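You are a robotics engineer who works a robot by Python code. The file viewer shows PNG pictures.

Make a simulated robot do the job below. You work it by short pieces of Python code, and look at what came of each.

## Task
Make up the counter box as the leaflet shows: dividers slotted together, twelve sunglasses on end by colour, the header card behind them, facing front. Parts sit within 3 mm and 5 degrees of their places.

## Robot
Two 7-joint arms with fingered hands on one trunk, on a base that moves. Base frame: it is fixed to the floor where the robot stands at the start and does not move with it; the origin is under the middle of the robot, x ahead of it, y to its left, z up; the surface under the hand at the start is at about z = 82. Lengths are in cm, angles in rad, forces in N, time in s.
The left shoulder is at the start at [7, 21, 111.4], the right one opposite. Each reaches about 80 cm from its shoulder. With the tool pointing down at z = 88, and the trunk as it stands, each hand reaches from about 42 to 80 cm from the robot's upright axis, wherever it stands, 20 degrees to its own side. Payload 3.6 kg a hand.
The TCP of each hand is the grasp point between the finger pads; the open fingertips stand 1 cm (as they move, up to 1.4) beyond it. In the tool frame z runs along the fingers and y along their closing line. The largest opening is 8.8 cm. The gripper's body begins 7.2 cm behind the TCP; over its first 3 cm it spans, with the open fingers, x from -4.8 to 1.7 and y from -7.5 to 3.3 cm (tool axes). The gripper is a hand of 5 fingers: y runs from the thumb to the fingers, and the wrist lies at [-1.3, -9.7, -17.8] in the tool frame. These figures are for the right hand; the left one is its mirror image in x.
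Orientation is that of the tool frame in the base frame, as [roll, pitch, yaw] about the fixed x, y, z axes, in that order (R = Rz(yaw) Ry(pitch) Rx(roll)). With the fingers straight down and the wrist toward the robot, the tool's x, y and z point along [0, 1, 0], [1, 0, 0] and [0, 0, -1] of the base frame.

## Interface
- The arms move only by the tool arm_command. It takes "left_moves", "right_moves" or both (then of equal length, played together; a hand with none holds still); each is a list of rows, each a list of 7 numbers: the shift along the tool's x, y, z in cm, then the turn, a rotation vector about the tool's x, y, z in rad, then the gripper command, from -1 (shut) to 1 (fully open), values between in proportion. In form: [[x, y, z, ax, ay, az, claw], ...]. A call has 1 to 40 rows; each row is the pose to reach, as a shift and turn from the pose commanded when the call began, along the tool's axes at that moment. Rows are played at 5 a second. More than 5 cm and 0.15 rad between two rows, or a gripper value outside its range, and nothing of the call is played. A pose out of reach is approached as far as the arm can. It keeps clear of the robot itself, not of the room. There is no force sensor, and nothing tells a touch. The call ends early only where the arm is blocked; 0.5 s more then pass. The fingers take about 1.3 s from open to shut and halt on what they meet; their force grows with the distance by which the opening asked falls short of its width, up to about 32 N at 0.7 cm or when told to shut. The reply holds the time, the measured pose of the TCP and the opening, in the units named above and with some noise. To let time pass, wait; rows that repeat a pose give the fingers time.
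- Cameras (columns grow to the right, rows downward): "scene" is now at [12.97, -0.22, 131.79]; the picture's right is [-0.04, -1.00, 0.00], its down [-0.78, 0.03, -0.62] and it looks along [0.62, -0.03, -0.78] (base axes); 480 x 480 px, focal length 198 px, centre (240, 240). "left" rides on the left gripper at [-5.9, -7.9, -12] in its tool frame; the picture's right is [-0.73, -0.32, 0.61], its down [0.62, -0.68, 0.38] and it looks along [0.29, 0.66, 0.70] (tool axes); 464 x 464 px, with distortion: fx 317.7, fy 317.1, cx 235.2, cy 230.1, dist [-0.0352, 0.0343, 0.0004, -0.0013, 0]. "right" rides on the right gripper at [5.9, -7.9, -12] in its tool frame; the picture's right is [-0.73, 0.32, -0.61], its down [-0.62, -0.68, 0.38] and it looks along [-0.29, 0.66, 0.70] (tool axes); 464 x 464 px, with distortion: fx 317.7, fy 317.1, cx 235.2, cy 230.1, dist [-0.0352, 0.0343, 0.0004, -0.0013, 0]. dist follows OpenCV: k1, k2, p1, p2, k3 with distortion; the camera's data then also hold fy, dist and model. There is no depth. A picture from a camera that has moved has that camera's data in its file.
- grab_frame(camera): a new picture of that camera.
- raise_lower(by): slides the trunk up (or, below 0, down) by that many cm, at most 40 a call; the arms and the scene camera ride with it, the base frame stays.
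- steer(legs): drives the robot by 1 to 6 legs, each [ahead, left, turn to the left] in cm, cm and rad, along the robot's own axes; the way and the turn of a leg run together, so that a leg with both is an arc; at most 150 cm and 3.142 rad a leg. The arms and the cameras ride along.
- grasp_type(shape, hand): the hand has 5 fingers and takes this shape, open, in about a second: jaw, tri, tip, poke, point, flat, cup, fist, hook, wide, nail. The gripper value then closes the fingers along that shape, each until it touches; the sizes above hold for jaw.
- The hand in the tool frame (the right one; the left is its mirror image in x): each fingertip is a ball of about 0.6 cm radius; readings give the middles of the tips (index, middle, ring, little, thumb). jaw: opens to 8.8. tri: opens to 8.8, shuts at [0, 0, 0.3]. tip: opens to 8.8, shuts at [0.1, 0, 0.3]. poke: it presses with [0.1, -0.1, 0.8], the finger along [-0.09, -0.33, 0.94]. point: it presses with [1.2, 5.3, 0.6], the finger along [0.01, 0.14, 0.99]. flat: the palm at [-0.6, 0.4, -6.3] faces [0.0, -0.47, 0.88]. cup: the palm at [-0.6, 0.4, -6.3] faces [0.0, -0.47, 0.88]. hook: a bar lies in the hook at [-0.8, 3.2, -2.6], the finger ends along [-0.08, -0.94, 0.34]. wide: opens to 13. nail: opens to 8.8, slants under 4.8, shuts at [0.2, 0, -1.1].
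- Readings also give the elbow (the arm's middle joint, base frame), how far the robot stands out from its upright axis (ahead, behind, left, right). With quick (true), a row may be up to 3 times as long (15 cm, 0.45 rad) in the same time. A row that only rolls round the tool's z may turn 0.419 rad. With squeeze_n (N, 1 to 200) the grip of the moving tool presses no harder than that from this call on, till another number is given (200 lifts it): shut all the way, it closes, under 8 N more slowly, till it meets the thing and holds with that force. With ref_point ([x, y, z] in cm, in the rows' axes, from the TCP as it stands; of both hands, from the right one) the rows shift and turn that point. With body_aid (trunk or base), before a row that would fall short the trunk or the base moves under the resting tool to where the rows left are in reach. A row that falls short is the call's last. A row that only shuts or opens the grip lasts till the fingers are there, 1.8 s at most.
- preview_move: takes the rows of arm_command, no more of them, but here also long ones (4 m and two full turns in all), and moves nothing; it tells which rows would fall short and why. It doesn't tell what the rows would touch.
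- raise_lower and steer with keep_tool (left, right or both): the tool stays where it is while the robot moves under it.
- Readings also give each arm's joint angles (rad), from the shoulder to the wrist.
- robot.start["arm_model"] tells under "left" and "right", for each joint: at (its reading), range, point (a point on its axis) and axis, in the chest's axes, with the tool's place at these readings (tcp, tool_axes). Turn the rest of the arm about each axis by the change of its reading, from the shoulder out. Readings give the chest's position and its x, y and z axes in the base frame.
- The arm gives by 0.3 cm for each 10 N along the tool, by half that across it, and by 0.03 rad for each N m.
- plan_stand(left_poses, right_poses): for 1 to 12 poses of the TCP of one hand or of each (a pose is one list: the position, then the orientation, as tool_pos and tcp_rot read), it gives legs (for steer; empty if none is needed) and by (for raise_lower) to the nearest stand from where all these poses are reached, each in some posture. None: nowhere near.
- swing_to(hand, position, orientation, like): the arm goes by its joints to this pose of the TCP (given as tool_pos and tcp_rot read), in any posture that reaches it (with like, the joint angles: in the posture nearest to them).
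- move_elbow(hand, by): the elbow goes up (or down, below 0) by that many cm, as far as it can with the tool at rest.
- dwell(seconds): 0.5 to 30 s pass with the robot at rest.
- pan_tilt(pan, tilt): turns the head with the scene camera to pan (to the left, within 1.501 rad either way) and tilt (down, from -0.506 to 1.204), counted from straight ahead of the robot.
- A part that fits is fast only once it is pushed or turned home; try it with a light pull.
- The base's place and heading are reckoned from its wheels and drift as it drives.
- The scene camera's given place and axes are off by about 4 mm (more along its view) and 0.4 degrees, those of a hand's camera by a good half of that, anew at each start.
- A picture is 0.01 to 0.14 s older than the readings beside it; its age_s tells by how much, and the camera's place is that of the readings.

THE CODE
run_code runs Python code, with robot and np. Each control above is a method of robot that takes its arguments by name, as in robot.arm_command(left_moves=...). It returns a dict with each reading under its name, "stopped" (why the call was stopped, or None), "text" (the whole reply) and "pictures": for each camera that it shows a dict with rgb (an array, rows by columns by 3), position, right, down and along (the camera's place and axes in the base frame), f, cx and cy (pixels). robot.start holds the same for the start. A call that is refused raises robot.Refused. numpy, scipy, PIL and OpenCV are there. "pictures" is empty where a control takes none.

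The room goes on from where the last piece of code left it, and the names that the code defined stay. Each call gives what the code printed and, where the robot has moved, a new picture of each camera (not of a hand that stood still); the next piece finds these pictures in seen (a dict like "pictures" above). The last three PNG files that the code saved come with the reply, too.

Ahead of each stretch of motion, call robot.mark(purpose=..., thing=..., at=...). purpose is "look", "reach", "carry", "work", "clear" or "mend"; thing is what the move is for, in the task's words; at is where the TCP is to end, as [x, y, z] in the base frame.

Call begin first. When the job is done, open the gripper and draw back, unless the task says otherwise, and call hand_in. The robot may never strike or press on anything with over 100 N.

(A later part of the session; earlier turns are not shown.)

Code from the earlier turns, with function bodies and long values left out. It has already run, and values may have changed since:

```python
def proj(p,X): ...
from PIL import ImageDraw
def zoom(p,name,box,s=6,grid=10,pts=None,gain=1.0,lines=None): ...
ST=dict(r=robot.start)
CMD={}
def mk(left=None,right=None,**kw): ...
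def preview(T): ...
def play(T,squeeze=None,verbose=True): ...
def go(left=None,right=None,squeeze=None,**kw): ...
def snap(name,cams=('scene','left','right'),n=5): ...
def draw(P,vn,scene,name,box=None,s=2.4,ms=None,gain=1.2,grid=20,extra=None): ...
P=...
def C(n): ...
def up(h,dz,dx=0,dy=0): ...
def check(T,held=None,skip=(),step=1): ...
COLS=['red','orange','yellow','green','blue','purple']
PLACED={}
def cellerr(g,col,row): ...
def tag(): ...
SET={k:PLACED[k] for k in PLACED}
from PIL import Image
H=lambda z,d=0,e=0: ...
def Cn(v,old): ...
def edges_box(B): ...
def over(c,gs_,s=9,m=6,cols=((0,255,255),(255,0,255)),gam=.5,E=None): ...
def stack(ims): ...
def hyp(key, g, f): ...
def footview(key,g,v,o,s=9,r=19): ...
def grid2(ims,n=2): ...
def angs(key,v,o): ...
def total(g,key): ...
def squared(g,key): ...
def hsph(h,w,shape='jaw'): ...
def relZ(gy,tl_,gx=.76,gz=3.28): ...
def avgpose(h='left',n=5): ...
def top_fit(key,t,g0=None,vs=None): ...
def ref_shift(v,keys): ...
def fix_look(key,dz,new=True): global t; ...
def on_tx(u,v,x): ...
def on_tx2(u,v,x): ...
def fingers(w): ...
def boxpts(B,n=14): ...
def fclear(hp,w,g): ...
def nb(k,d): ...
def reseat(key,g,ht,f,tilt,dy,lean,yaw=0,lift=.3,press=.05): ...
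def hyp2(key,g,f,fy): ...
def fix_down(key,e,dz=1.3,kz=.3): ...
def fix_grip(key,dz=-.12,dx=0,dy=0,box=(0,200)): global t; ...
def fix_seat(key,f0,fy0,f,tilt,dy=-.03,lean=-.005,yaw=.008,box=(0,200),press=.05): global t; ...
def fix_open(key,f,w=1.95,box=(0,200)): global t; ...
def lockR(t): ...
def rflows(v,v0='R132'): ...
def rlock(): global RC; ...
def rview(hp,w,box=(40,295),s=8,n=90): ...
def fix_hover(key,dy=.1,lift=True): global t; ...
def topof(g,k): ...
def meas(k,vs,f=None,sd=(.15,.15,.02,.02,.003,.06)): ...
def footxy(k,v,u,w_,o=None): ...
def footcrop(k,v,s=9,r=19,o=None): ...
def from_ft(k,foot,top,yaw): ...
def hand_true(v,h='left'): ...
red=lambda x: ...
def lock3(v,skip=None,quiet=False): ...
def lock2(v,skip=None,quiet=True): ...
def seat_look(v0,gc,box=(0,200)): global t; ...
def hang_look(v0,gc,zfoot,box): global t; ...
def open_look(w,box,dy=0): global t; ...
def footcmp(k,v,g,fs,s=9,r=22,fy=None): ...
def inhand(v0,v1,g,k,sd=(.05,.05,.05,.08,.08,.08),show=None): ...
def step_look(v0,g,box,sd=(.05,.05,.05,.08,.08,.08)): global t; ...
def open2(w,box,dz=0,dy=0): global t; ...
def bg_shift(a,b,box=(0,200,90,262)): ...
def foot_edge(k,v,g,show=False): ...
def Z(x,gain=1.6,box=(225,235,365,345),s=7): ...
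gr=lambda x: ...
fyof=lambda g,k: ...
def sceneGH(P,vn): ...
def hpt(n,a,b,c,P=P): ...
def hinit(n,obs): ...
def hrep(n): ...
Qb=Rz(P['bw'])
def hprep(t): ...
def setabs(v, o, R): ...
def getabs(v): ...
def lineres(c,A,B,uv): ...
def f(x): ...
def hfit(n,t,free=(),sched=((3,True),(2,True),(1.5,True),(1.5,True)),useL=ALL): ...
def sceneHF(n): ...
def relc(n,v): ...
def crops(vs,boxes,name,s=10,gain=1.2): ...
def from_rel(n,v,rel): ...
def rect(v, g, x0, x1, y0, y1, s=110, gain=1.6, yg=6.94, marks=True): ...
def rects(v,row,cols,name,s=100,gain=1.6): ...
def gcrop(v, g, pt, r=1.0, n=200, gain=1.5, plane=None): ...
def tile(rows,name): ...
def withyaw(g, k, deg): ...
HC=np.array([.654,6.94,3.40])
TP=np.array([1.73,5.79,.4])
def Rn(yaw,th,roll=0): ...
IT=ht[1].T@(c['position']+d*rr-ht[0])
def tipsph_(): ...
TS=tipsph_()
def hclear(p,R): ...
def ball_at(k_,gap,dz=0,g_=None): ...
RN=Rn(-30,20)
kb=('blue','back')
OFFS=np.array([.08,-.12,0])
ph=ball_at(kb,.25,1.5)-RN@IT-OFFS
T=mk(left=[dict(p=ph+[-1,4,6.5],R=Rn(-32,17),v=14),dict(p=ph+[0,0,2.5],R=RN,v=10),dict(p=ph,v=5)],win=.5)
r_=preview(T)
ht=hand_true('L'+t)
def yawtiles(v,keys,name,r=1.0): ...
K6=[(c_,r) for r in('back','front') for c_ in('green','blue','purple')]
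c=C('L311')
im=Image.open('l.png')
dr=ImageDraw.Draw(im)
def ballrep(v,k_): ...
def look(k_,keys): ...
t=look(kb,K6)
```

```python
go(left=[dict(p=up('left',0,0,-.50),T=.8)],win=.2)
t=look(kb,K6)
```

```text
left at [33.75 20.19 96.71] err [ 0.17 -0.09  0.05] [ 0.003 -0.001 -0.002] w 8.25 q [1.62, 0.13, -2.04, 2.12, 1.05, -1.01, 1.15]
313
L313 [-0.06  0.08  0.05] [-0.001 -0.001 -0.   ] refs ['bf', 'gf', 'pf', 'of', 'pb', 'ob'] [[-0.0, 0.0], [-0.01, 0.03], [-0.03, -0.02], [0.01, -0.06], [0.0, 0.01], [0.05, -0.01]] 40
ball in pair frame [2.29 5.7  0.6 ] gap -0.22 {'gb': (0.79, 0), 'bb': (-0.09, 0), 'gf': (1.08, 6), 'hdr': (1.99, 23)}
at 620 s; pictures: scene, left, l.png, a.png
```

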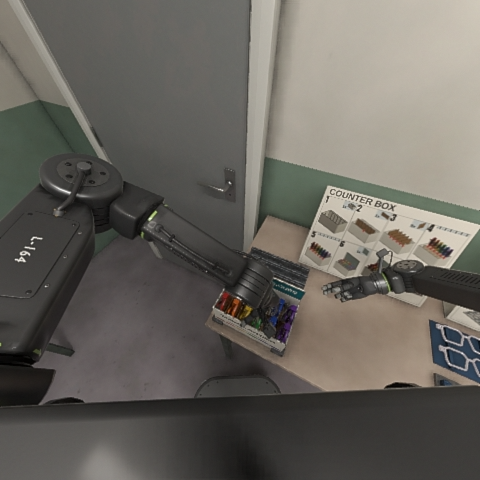

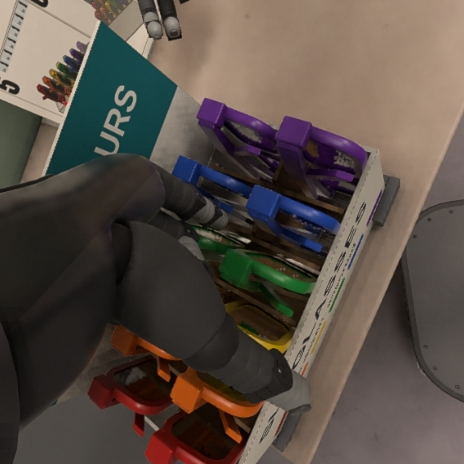

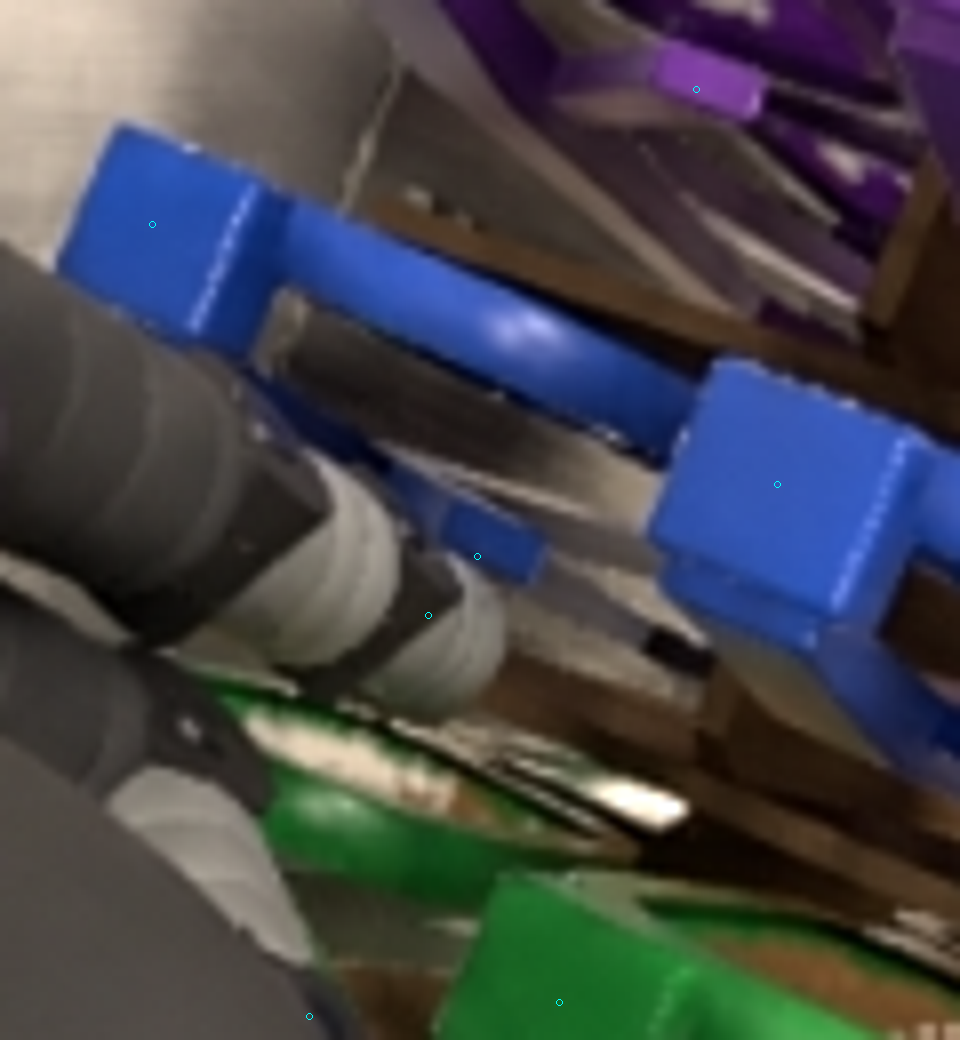

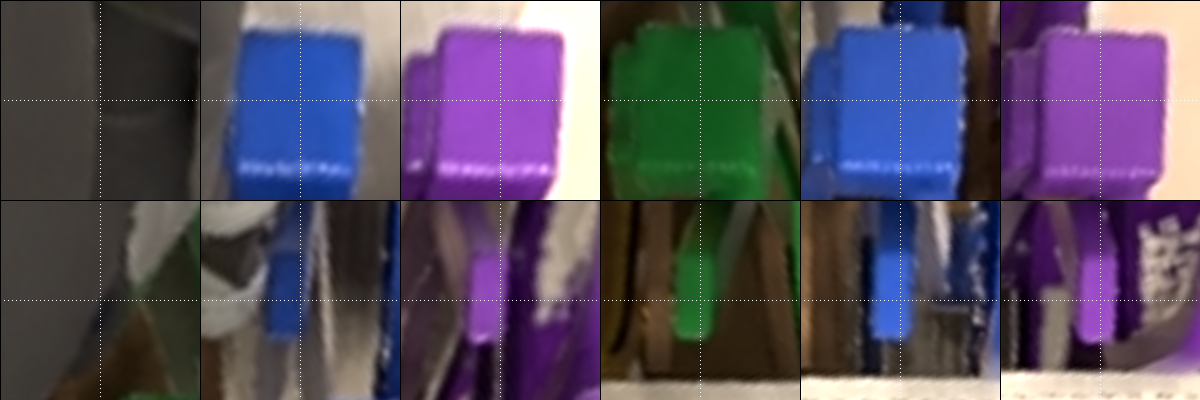

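```python
p0=CMD['left'][0].copy()
go(left=[dict(p=p0+[0,-.15,0],T=.4),dict(p=p0+[0,-.15,0],T=.2),dict(p=p0+[0,.3,0],T=.6),dict(p=p0+[0,.3,1.8],v=4)],win=.2)
t=look(kb,K6)
```

```text
left at [33.66 20.31 98.54] err [ 0.08 -0.27  0.08] [ 0.003 -0.001 -0.002] w 8.25 q [1.66, 0.15, -2.01, 2.15, 1.1, -1.03, 1.14]
314
L314 [ 0.02  0.08 -0.03] [-0.002 -0.001 -0.001] refs ['gf', 'bf', 'pf', 'pb'] [[0.01, 0.0], [0.01, 0.0], [-0.02, -0.02], [0.0, 0.01]] 43
ball in pair frame [2.49 7.44 0.62] gap -0.02 {'bb': (1.09, 0), 'hdr': (2.51, 23)}
at 623 s; pictures: scene, left, l.png, a.png
```

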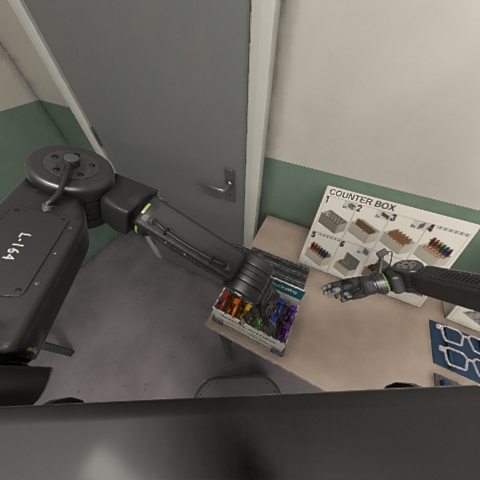

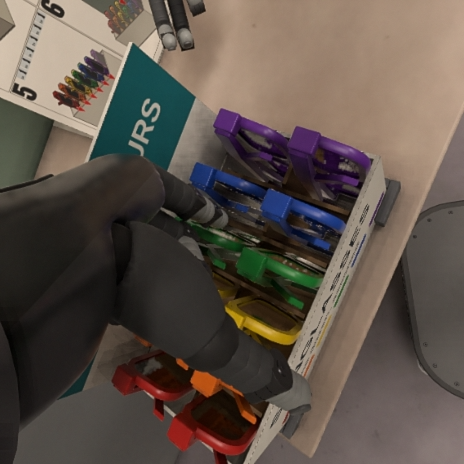

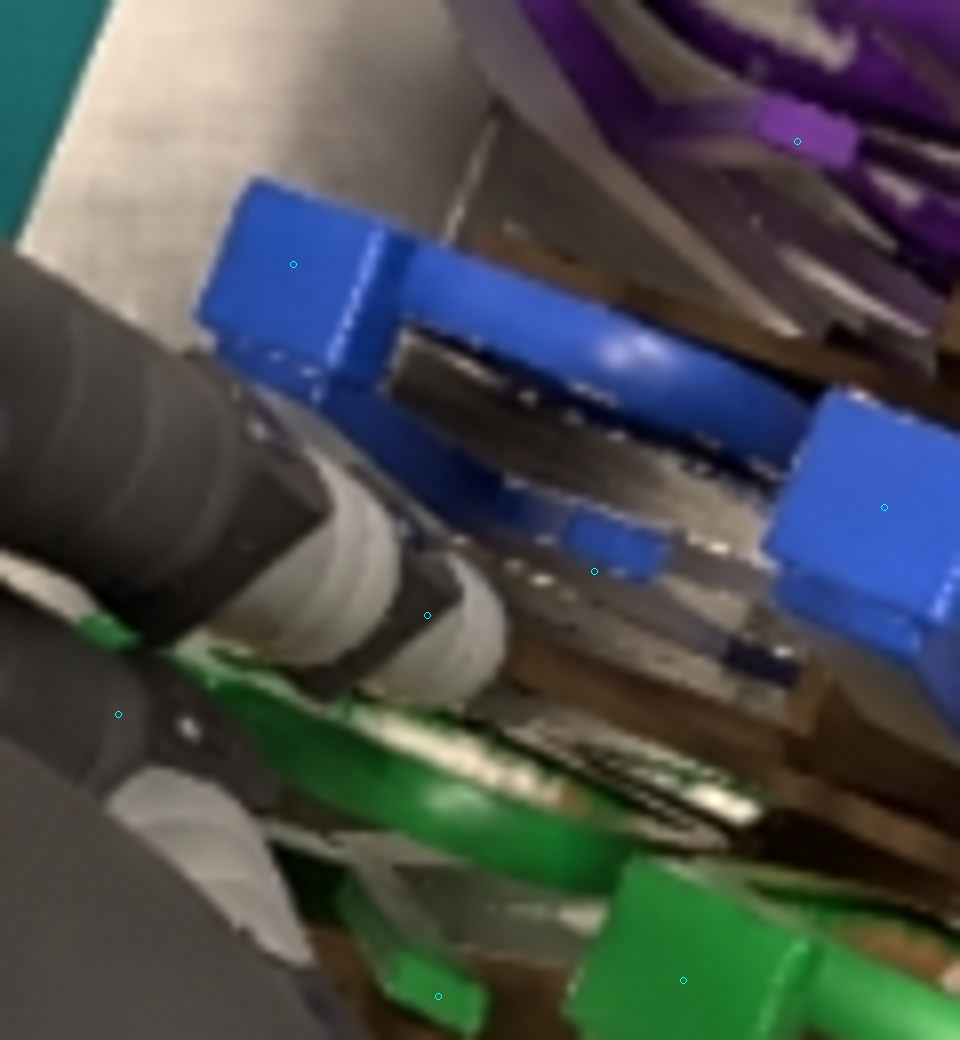

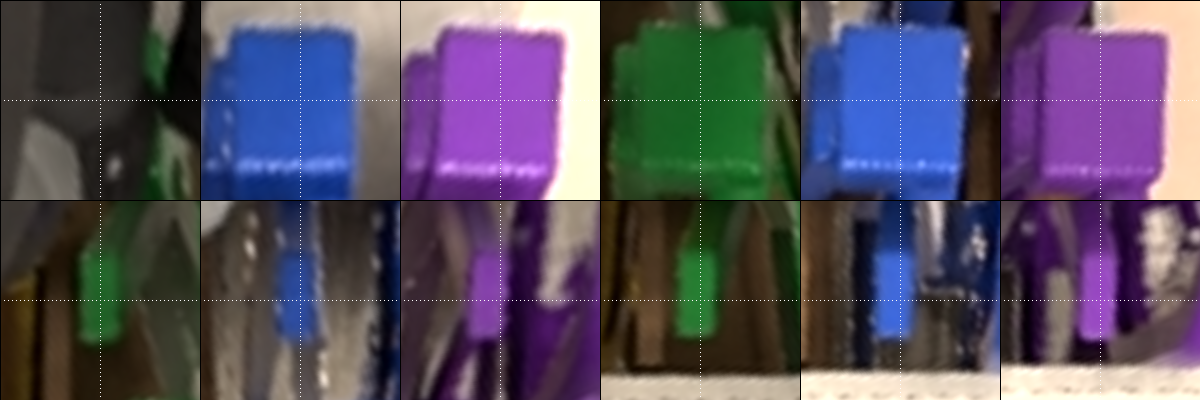

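```python
g_=withyaw(SET[kb],kb,.3);g_=(g_[0]+Qb@[0,.05,0],g_[1]);SET[kb]=PLACED[kb]=g_
kp=('purple','back');SET[kp]=PLACED[kp]=withyaw(SET[kp],kp,-2.8)
ht=hand_true('L314');b=ht[0]+ht[1]@IT;tgt=ball_at(kp,.16,1.4);d=tgt-b;print(d)
for dz in (1.4,.7,0): print(hclear(ball_at(kp,.16,dz)-ht[1]@IT,ht[1]))
p0=CMD['left'][0].copy()
T=mk(left=[dict(p=p0+[0,d[1]*.3,.5],v=6),dict(p=p0+[d[0],d[1]*.9,.4],v=6),dict(p=p0+d+[0,-.1,0],v=3)],win=.3)
for p,R,w in T['left']: print(hclear(p+ht[0]-p0,R))
robot.mark(purpose='mend',thing='purple sunglasses in the back row',at=(p0+d-[0,0,1.4]).round(1).tolist())
play(T)
t=look(kp,K6)
```

```text
[-0.30872014 -3.54463597 -0.4214881 ]
{'bb': (0.82, 0), 'pb': (0.87, 0), 'hdr': (2.62, 23)}
{'bb': (0.49, 0), 'pb': (0.42, 0), 'hdr': (2.42, 23)}
{'bb': (0.31, 0), 'pb': (0.3, 0), 'bf': (0.84, 6), 'hdr': (2.35, 23)}
{'hdr': (2.59, 23)}
{'hdr': (2.78, 23)}
{'hdr': (2.91, 23)}
{'bb': (1.13, 0), 'hdr': (2.86, 23)}
{'bb': (0.96, 0), 'pb': (1.01, 0), 'hdr': (2.68, 23)}
{'bb': (0.91, 0), 'pb': (0.81, 0), 'hdr': (2.61, 23)}
left at [33.33 16.95 98.06] err [0.06 0.02 0.02] [0.005 0.    0.   ] w 8.25 q [1.62, 0.04, -1.98, 2.11, 1.09, -1.07, 1.2]
315
L315 [-0.04  0.17  0.04] [-0.001 -0.002 -0.   ] refs ['bf', 'pf', 'of', 'ob'] [[0.04, 0.0], [-0.1, -0.13], [-0.0, 0.01], [-0.02, -0.02]] 24
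ball in pair frame [2.71 7.18 0.53] gap 0.2 {'bb': (0.87, 0), 'pb': (0.97, 0), 'hdr': (2.7, 23)}
at 624 s; pictures: scene, left, l.png, a.png
```

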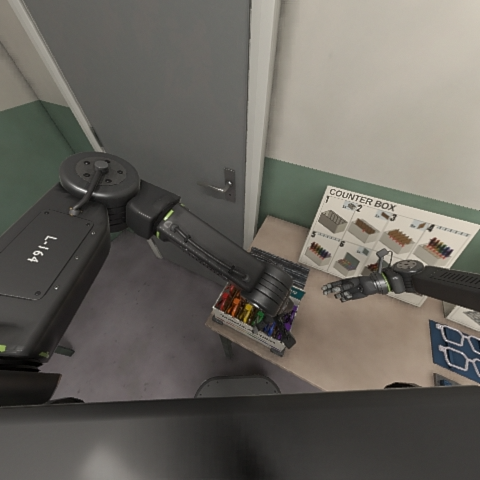

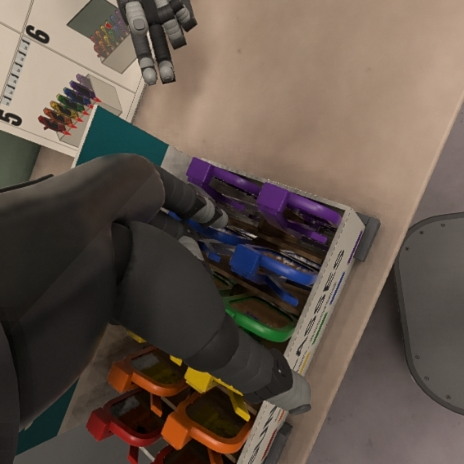

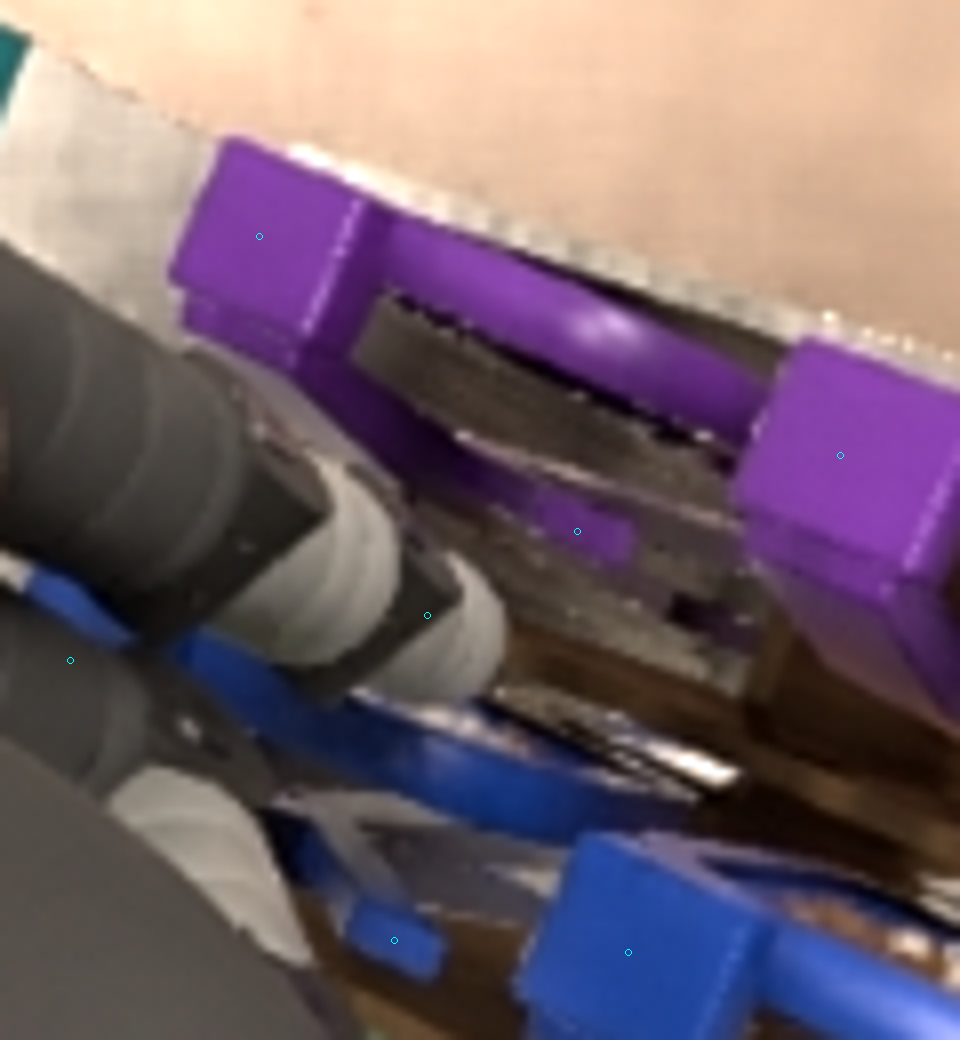

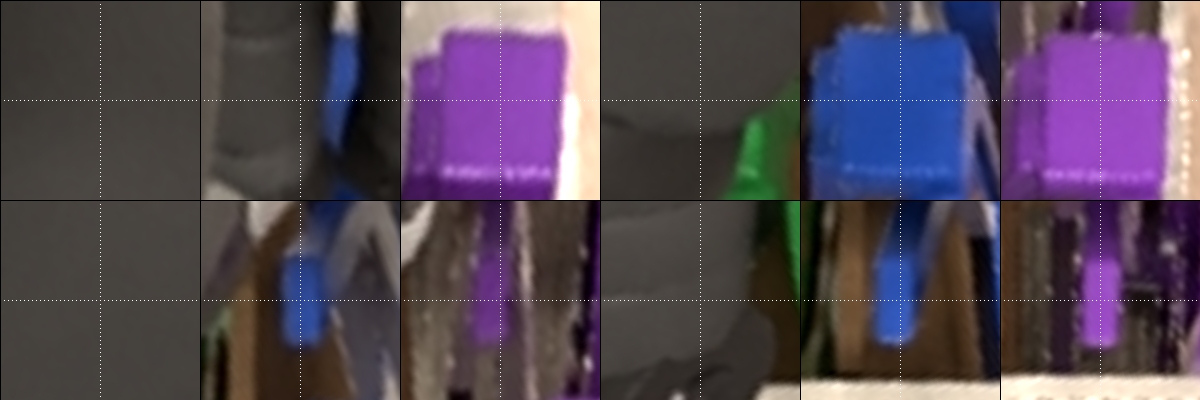

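```python
p0=CMD['left'][0].copy()
go(left=[dict(p=p0+[0,-.06,-1.5],v=3),dict(p=p0+[0,-.06,-1.5],T=.1),dict(p=p0+[0,-.43,-1.5],T=.7)],win=.2)
t=look(kp,K6)
```

```text
left at [33.24 16.44 96.54] err [-0.03 -0.06 -0.  ] [ 0.004 -0.002 -0.002] w 8.25 q [1.58, 0.01, -2.01, 2.08, 1.05, -1.07, 1.22]
316
L316 [-0.01  0.12 -0.12] [-0.001 -0.001 -0.   ] refs ['pf', 'bf', 'yf', 'yb', 'ob'] [[-0.05, -0.04], [0.06, -0.01], [0.01, 0.02], [0.02, 0.04], [-0.01, -0.03]] 32
ball in pair frame [2.18 5.55 0.46] gap -0.33 {'bb': (0.79, 0), 'pb': (-0.17, 0), 'bf': (0.69, 6), 'hdr': (2.41, 23)}
at 626 s; pictures: scene, left, l.png, a.png
```

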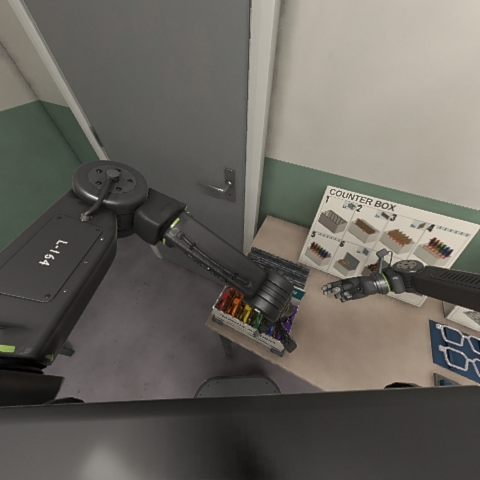

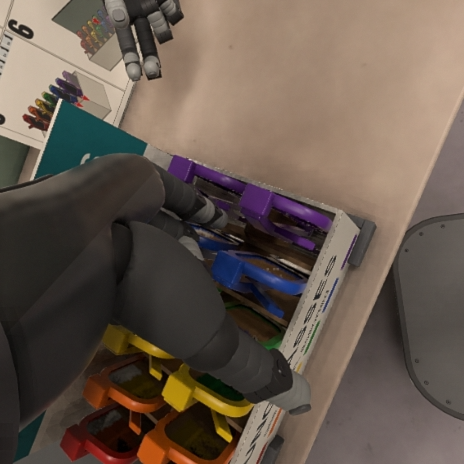

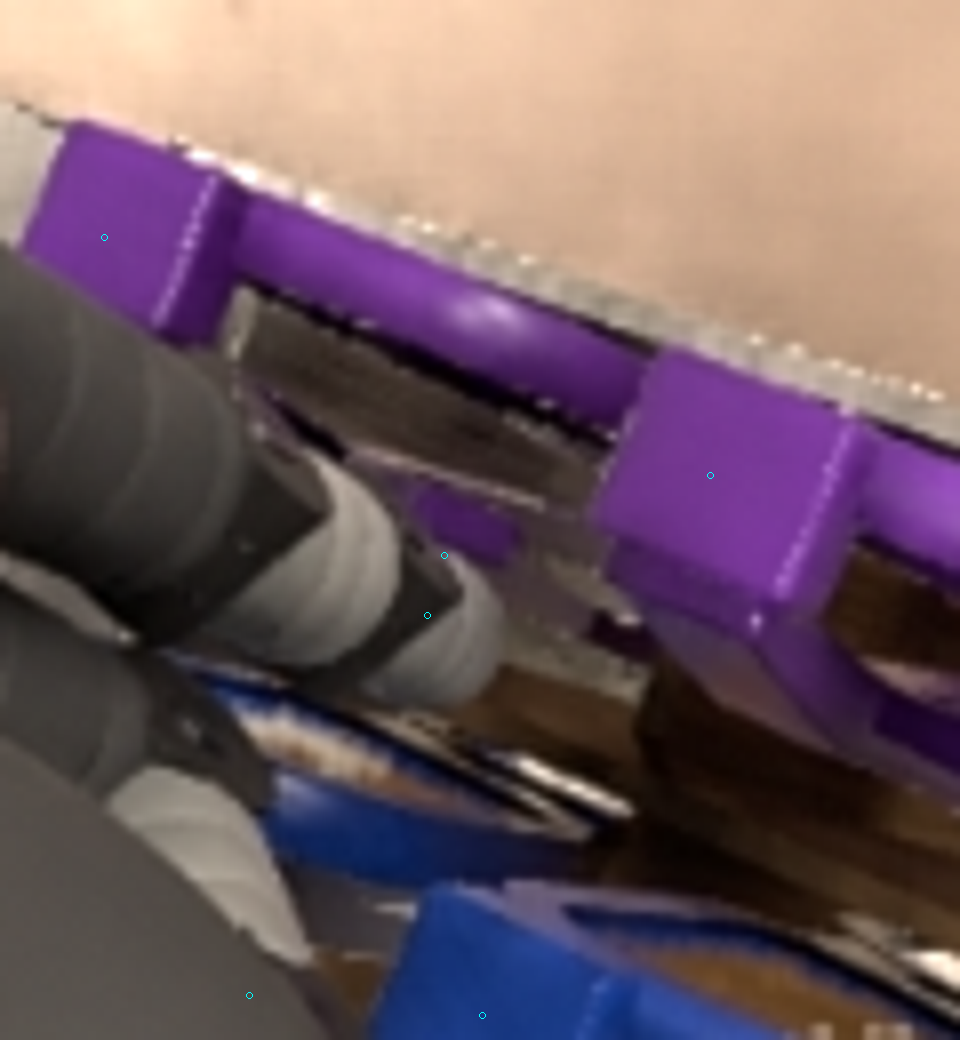

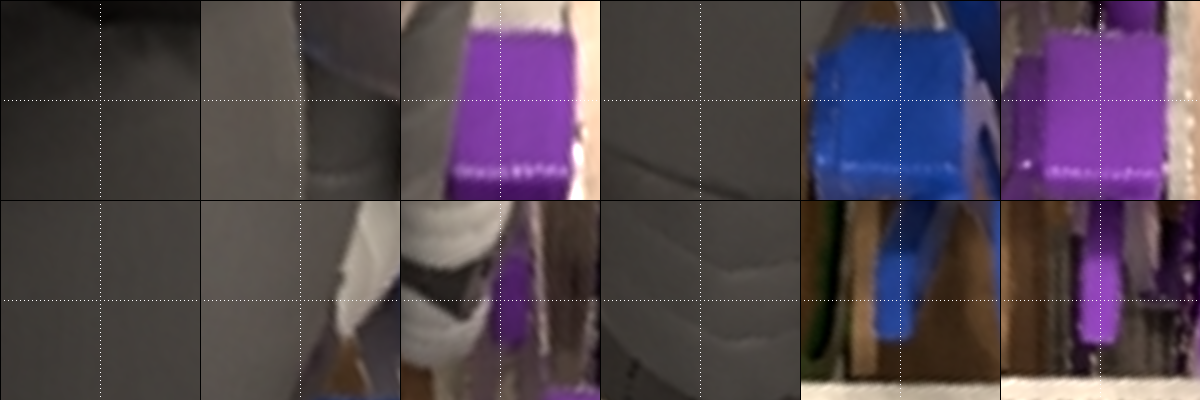

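```python
p0=CMD['left'][0].copy()
robot.mark(purpose='clear',thing='purple sunglasses in the back row',at=[30,30,108])
go(left=[dict(p=p0+[0,.45,0],T=.6),dict(p=p0+[0,.45,2],v=4),dict(p=p0+[-.3,3,5],v=8)],win=.2)
t=look(kp,K6)
```

```text
left at [ 32.98  19.28 101.58] err [ 0.01 -0.22  0.04] [ 0.003 -0.001 -0.002] w 8.25 q [1.7, 0.14, -1.93, 2.19, 1.18, -1.08, 1.15]
317
L317 [-0.05  0.05 -0.07] [-0.002 -0.    -0.001] refs ['bf', 'gf', 'pf'] [[0.0, 0.01], [0.03, 0.01], [-0.03, -0.02]] 43
ball in pair frame [ 5.09 10.56  0.38] gap 2.58 {'hdr': (3.9, 18)}
at 628 s; pictures: scene, left, l.png, a.png
```

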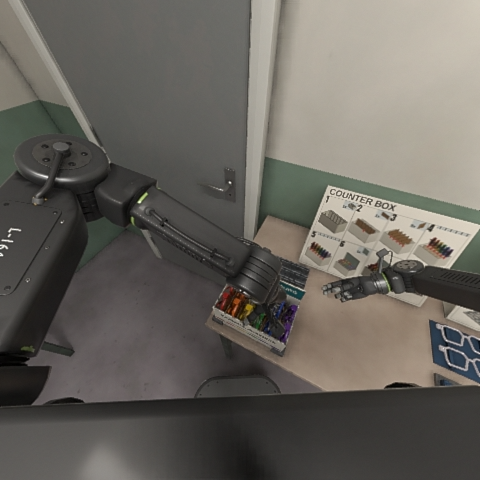

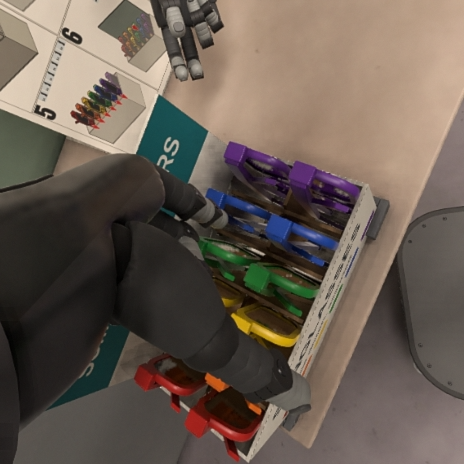

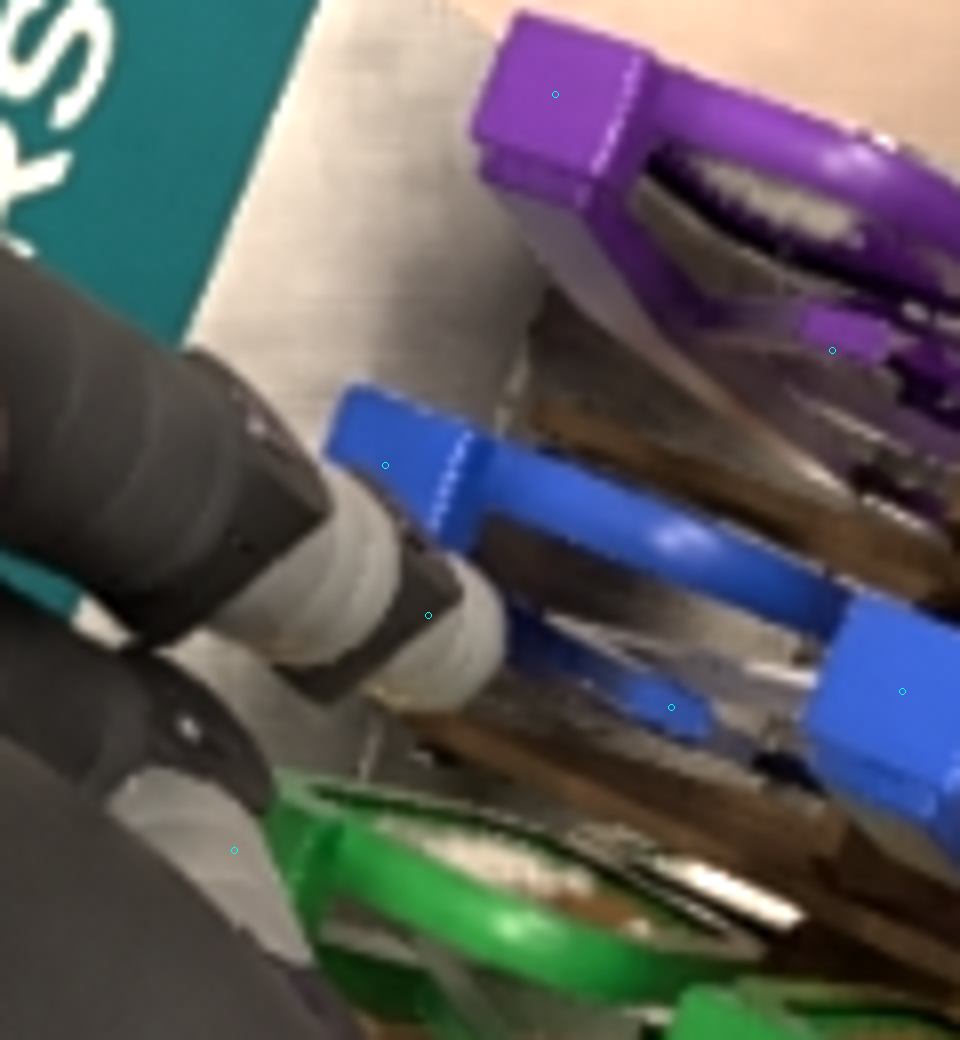

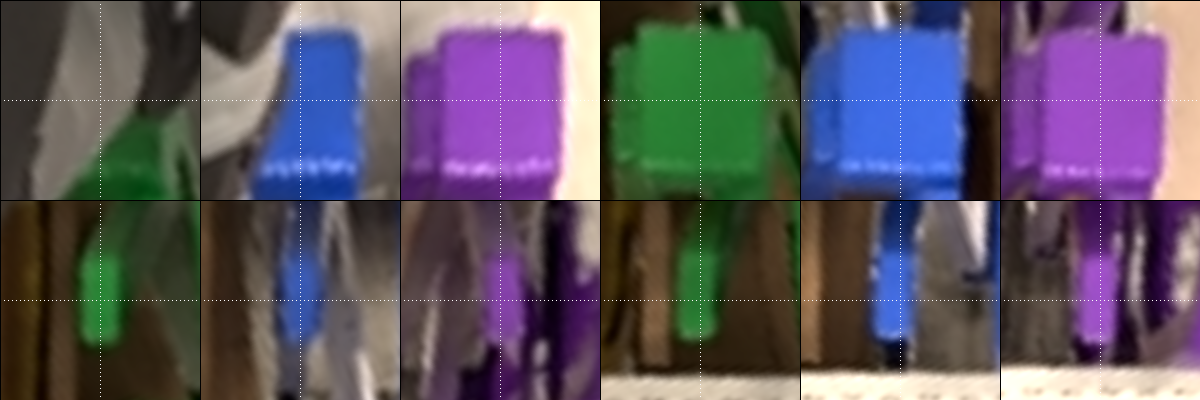

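```python
SET[kp]=PLACED[kp]=withyaw(SET[kp],kp,0)
for k_,y_ in ((('green','front'),-1.5),(('blue','front'),-2.2),(('purple','front'),-2)): SET[k_]=PLACED[k_]=withyaw(SET[k_],k_,y_)
robot.mark(purpose='clear',thing='counter box',at=[33,37,110])
pr_,Rr_=CMD['right']
T=mk(left=[dict(p=[32.5,26,107],R=Rn(-33,16),v=14),dict(p=[33,37,110],R=Rn(-40,6),v=14)],right=[dict(p=pr_+[-1,-4,2],v=10),dict(p=pr_+[-3,-10,6],w=8.8,v=10)],win=.5)
check(T,skip=());r_=preview(T)
print([hclear(p,R) for p,R,w in T['left'][:4]])
```

```text
10 rows {'left env': (2.68, 'boxfill:5', 0), 'left margin': (0.14, '', 5), 'right env': (7.32, 'table:19', 0), 'right margin': (0.13, '', 8), 'hands': (17.01, '', 0)}
10 rows: every row is in reach
left fingertips at the last pose, as now bent (base frame): [[36.8, 33.8, 109.3], [33.6, 37.4, 114.0], [34.3, 38.6, 114.7], [34.8, 39.3, 115.2], [29.1, 40.0, 110.4]]
right fingertips at the last pose, as now bent (base frame): [[48.2, -4.2, 98.8], [47.2, -5.0, 98.3], [49.0, -10.3, 99.9], [48.9, -11.4, 99.6], [46.6, -6.1, 102.6]]
[{'hdr': (4.12, 3)}, {'hdr': (4.45, 3)}, {'hdr': (4.91, 1)}, {'hdr': (5.54, 0)}]
at 628 s; pictures: scene
```

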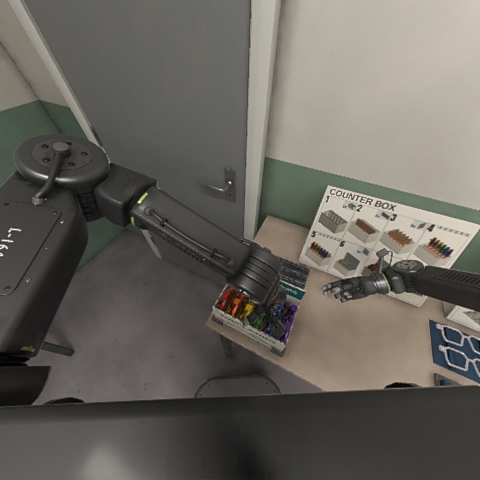

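```python
play(T)
t=tag();snap(t);print(t)
lock2('L'+t)
for k_ in SET:
    g_=top_fit(k_,None,vs=['L'+t]);print(k_,cellerr(SET[k_],*k_),'top was',topof(SET[k_],k_)[:2],'now',topof(g_,k_)[:2])
draw(P,'L'+t,lambda P,vn:{k_:o for k_,o in sceneHF('hd6')(P,vn).items() if k_ in('box','h')},'l.png',(220,20,464,350),3.2,grid=0)
tile([[gcrop('L'+t,withyaw(SET[col,row],(col,row),0),pt,gain={'purple':2,'blue':1.8}.get(col,1.3)) for col in COLS] for row in('back','front') for pt in (HC,TP)],'a.png')
Image.fromarray(np.clip(C('S'+t)['rgb']*1.15,0,255).astype('uint8')).resize((960,960),Image.BICUBIC).save('s.png')
```

```text
left at [ 33.04  36.81 110.17] err [ 0.04 -0.19  0.17] [0.003 0.004 0.   ] w 8.25 q [1.91, 0.94, -1.93, 2.36, 1.52, -0.85, 0.24]
right at [ 47.2   -5.55 100.55] err [-0.26 -0.07 -0.03] [ 0.003 -0.002  0.004] w 8.22 q [1.04, 1.63, -1.78, 1.66, 2.73, -1.2, 0.41]
318
L318 [-0.05  0.07 -0.07] [ 0.    -0.    -0.001] refs ['rf', 'of', 'rb', 'yf', 'ob', 'gf', 'yb'] [[-0.01, -0.02], [0.0, 0.01], [0.06, 0.0], [-0.0, -0.02], [-0.01, -0.01], [0.02, -0.01], [0.0, 0.01]] 72
('orange', 'back') foot [ 0.35 -0.2  -0.03] mid [-0.16 -0.16 -0.05] turn [-0.3 -4.2 -0. ] deg top was [-0.67 -0.12] now [-0.68 -0.13]
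('yellow', 'back') foot [ 0.25 -0.16 -0.02] mid [-0.19 -0.19 -0.03] turn [ 0.2 -3.6  0.8] deg top was [-0.62 -0.21] now [-0.62 -0.19]
('green', 'back') foot [-0.03 -0.04 -0.02] mid [-0.24  0.   -0.03] turn [-0.4 -1.7 -0.3] deg top was [-0.44  0.04] now [-0.42  0.03]
('blue', 'back') foot [ 0.02 -0.18 -0.  ] mid [-0.21 -0.16 -0.  ] turn [-0.2 -1.9  0.3] deg top was [-0.45 -0.13] now [-0.43 -0.14]
('purple', 'back') foot [ 0.02 -0.17 -0.03] mid [-0.31 -0.17 -0.04] turn [ 0.  -2.7  0. ] deg top was [-0.65 -0.18] now [-0.61 -0.18]
('red', 'back') foot [ 0.02 -0.03 -0.03] mid [-0.26 -0.01 -0.04] turn [-0.2 -2.3  0. ] deg top was [-0.54  0.02] now [-0.48  0.02]
('red', 'front') foot [ 0.1   0.01 -0.02] mid [-0.16  0.02 -0.02] turn [-0.1 -2.1  1. ] deg top was [-0.4   0.05] now [-0.42  0.03]
('orange', 'front') foot [ 0.44 -0.   -0.02] mid [-0.06 -0.   -0.04] turn [-0.  -4.2  0. ] deg top was [-0.57  0.  ] now [-0.57  0.02]
('yellow', 'front') foot [ 0.13 -0.03 -0.05] mid [-0.2  -0.03 -0.05] turn [ 0.1 -2.8 -2.3] deg top was [-0.57 -0.07] now [-0.57 -0.08]
('green', 'front') foot [-0.01 -0.12 -0.02] mid [-0.24 -0.06 -0.02] turn [-0.5 -1.9 -1.5] deg top was [-0.48 -0.02] now [-0.46 -0.03]
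('blue', 'front') foot [ 0.06 -0.25 -0.03] mid [-0.22 -0.09 -0.04] turn [-1.3 -2.4 -2.2] deg top was [-0.52  0.03] now [-0.5   0.02]
('purple', 'front') foot [ 0.15 -0.14 -0.01] mid [-0.22 -0.09 -0.02] turn [-0.4 -3.  -2. ] deg top was [-0.6  -0.07] now [-0.62 -0.06]
at 631 s; pictures: scene, right, left, l.png, a.png, s.png
```

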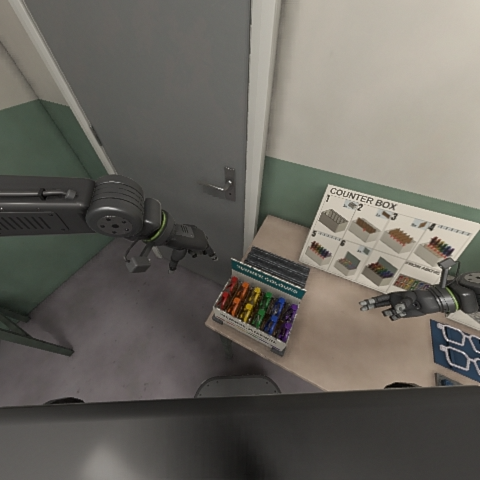

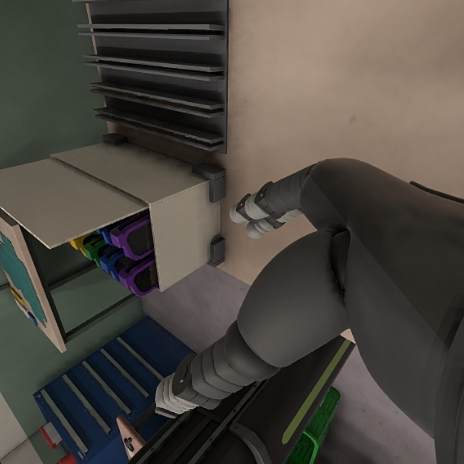

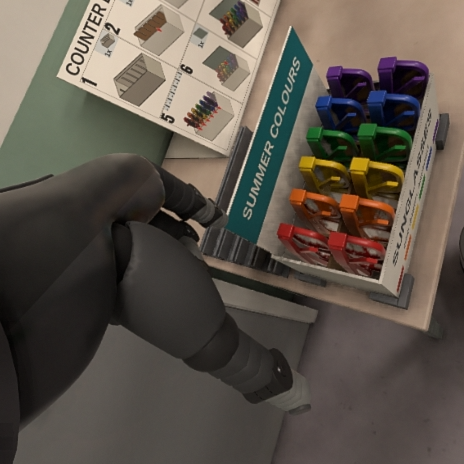

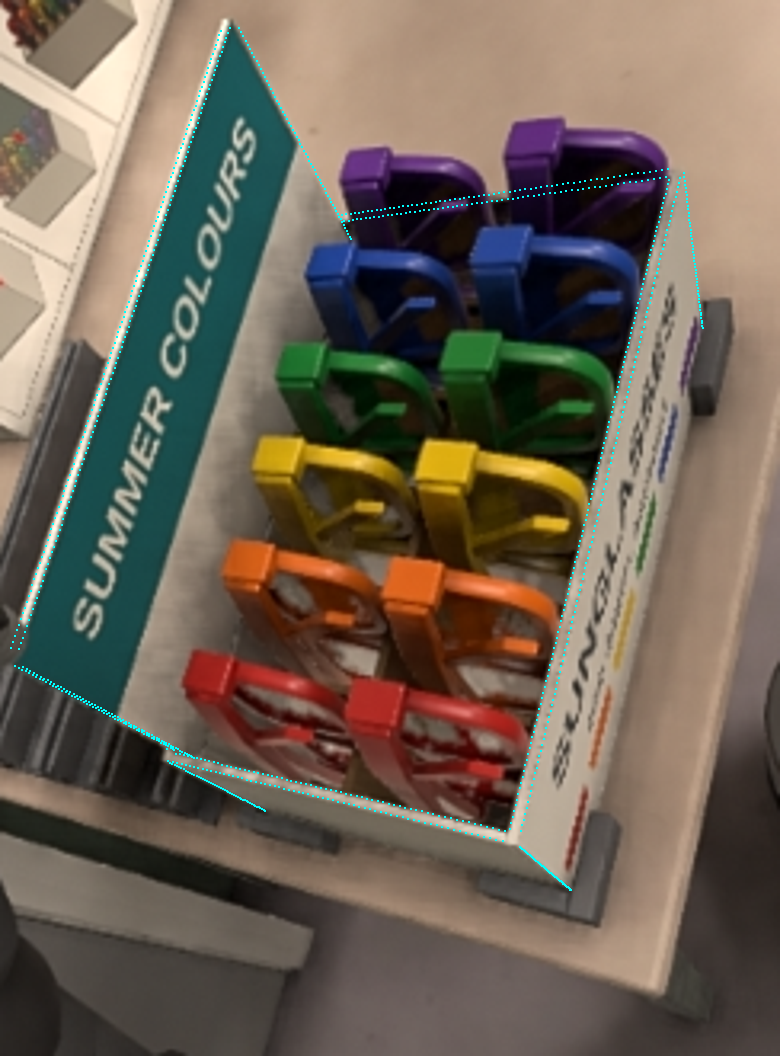

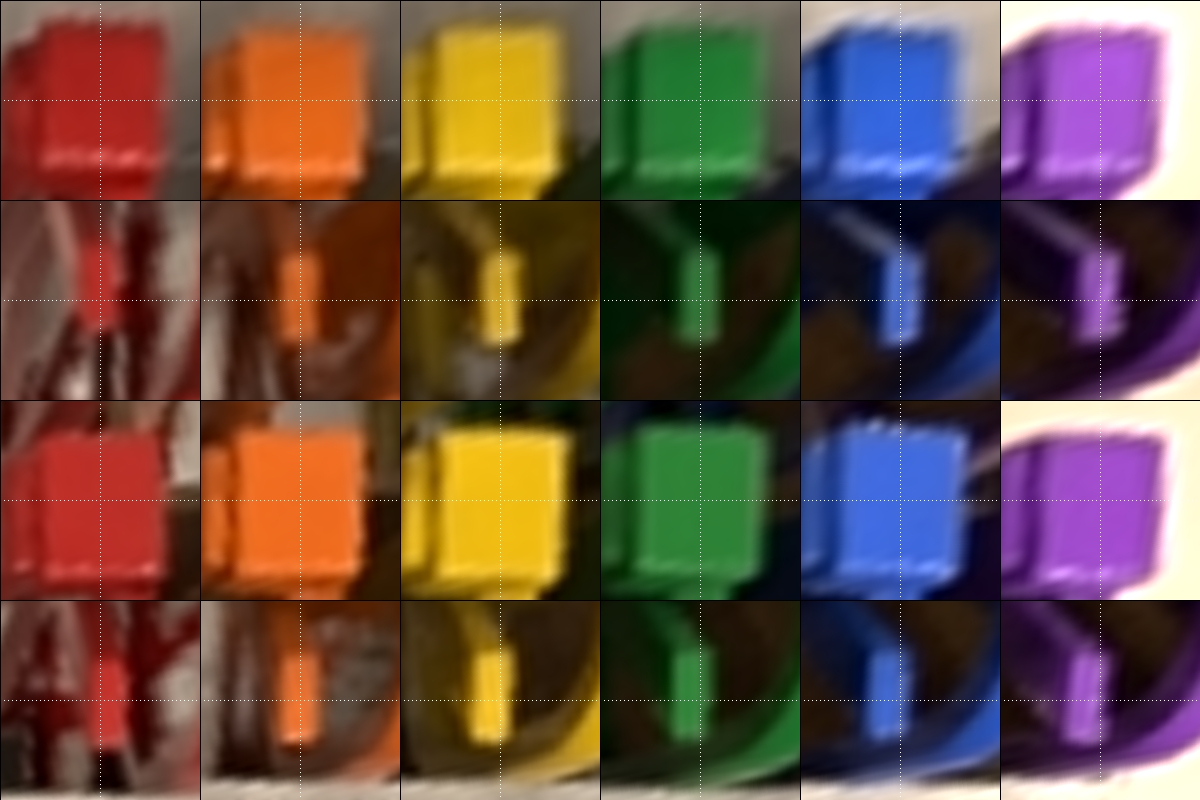

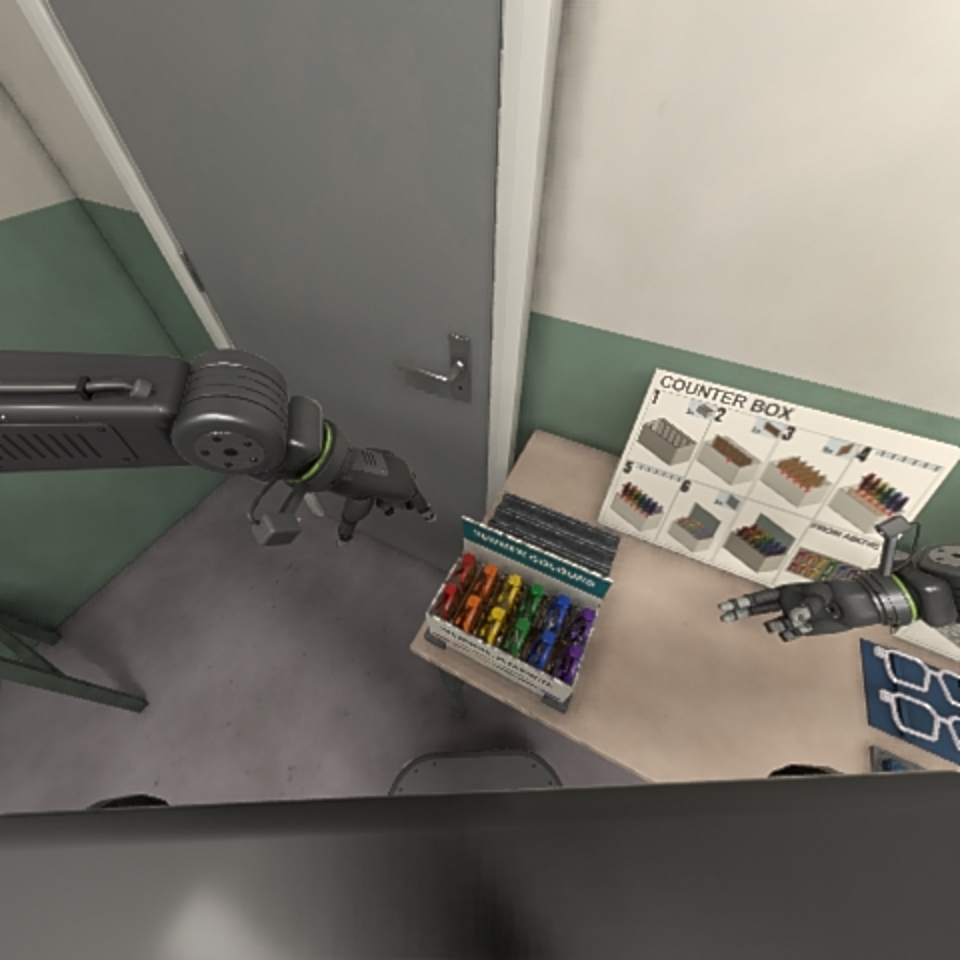

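Request:
hand_in()

```text
Handed in.
```

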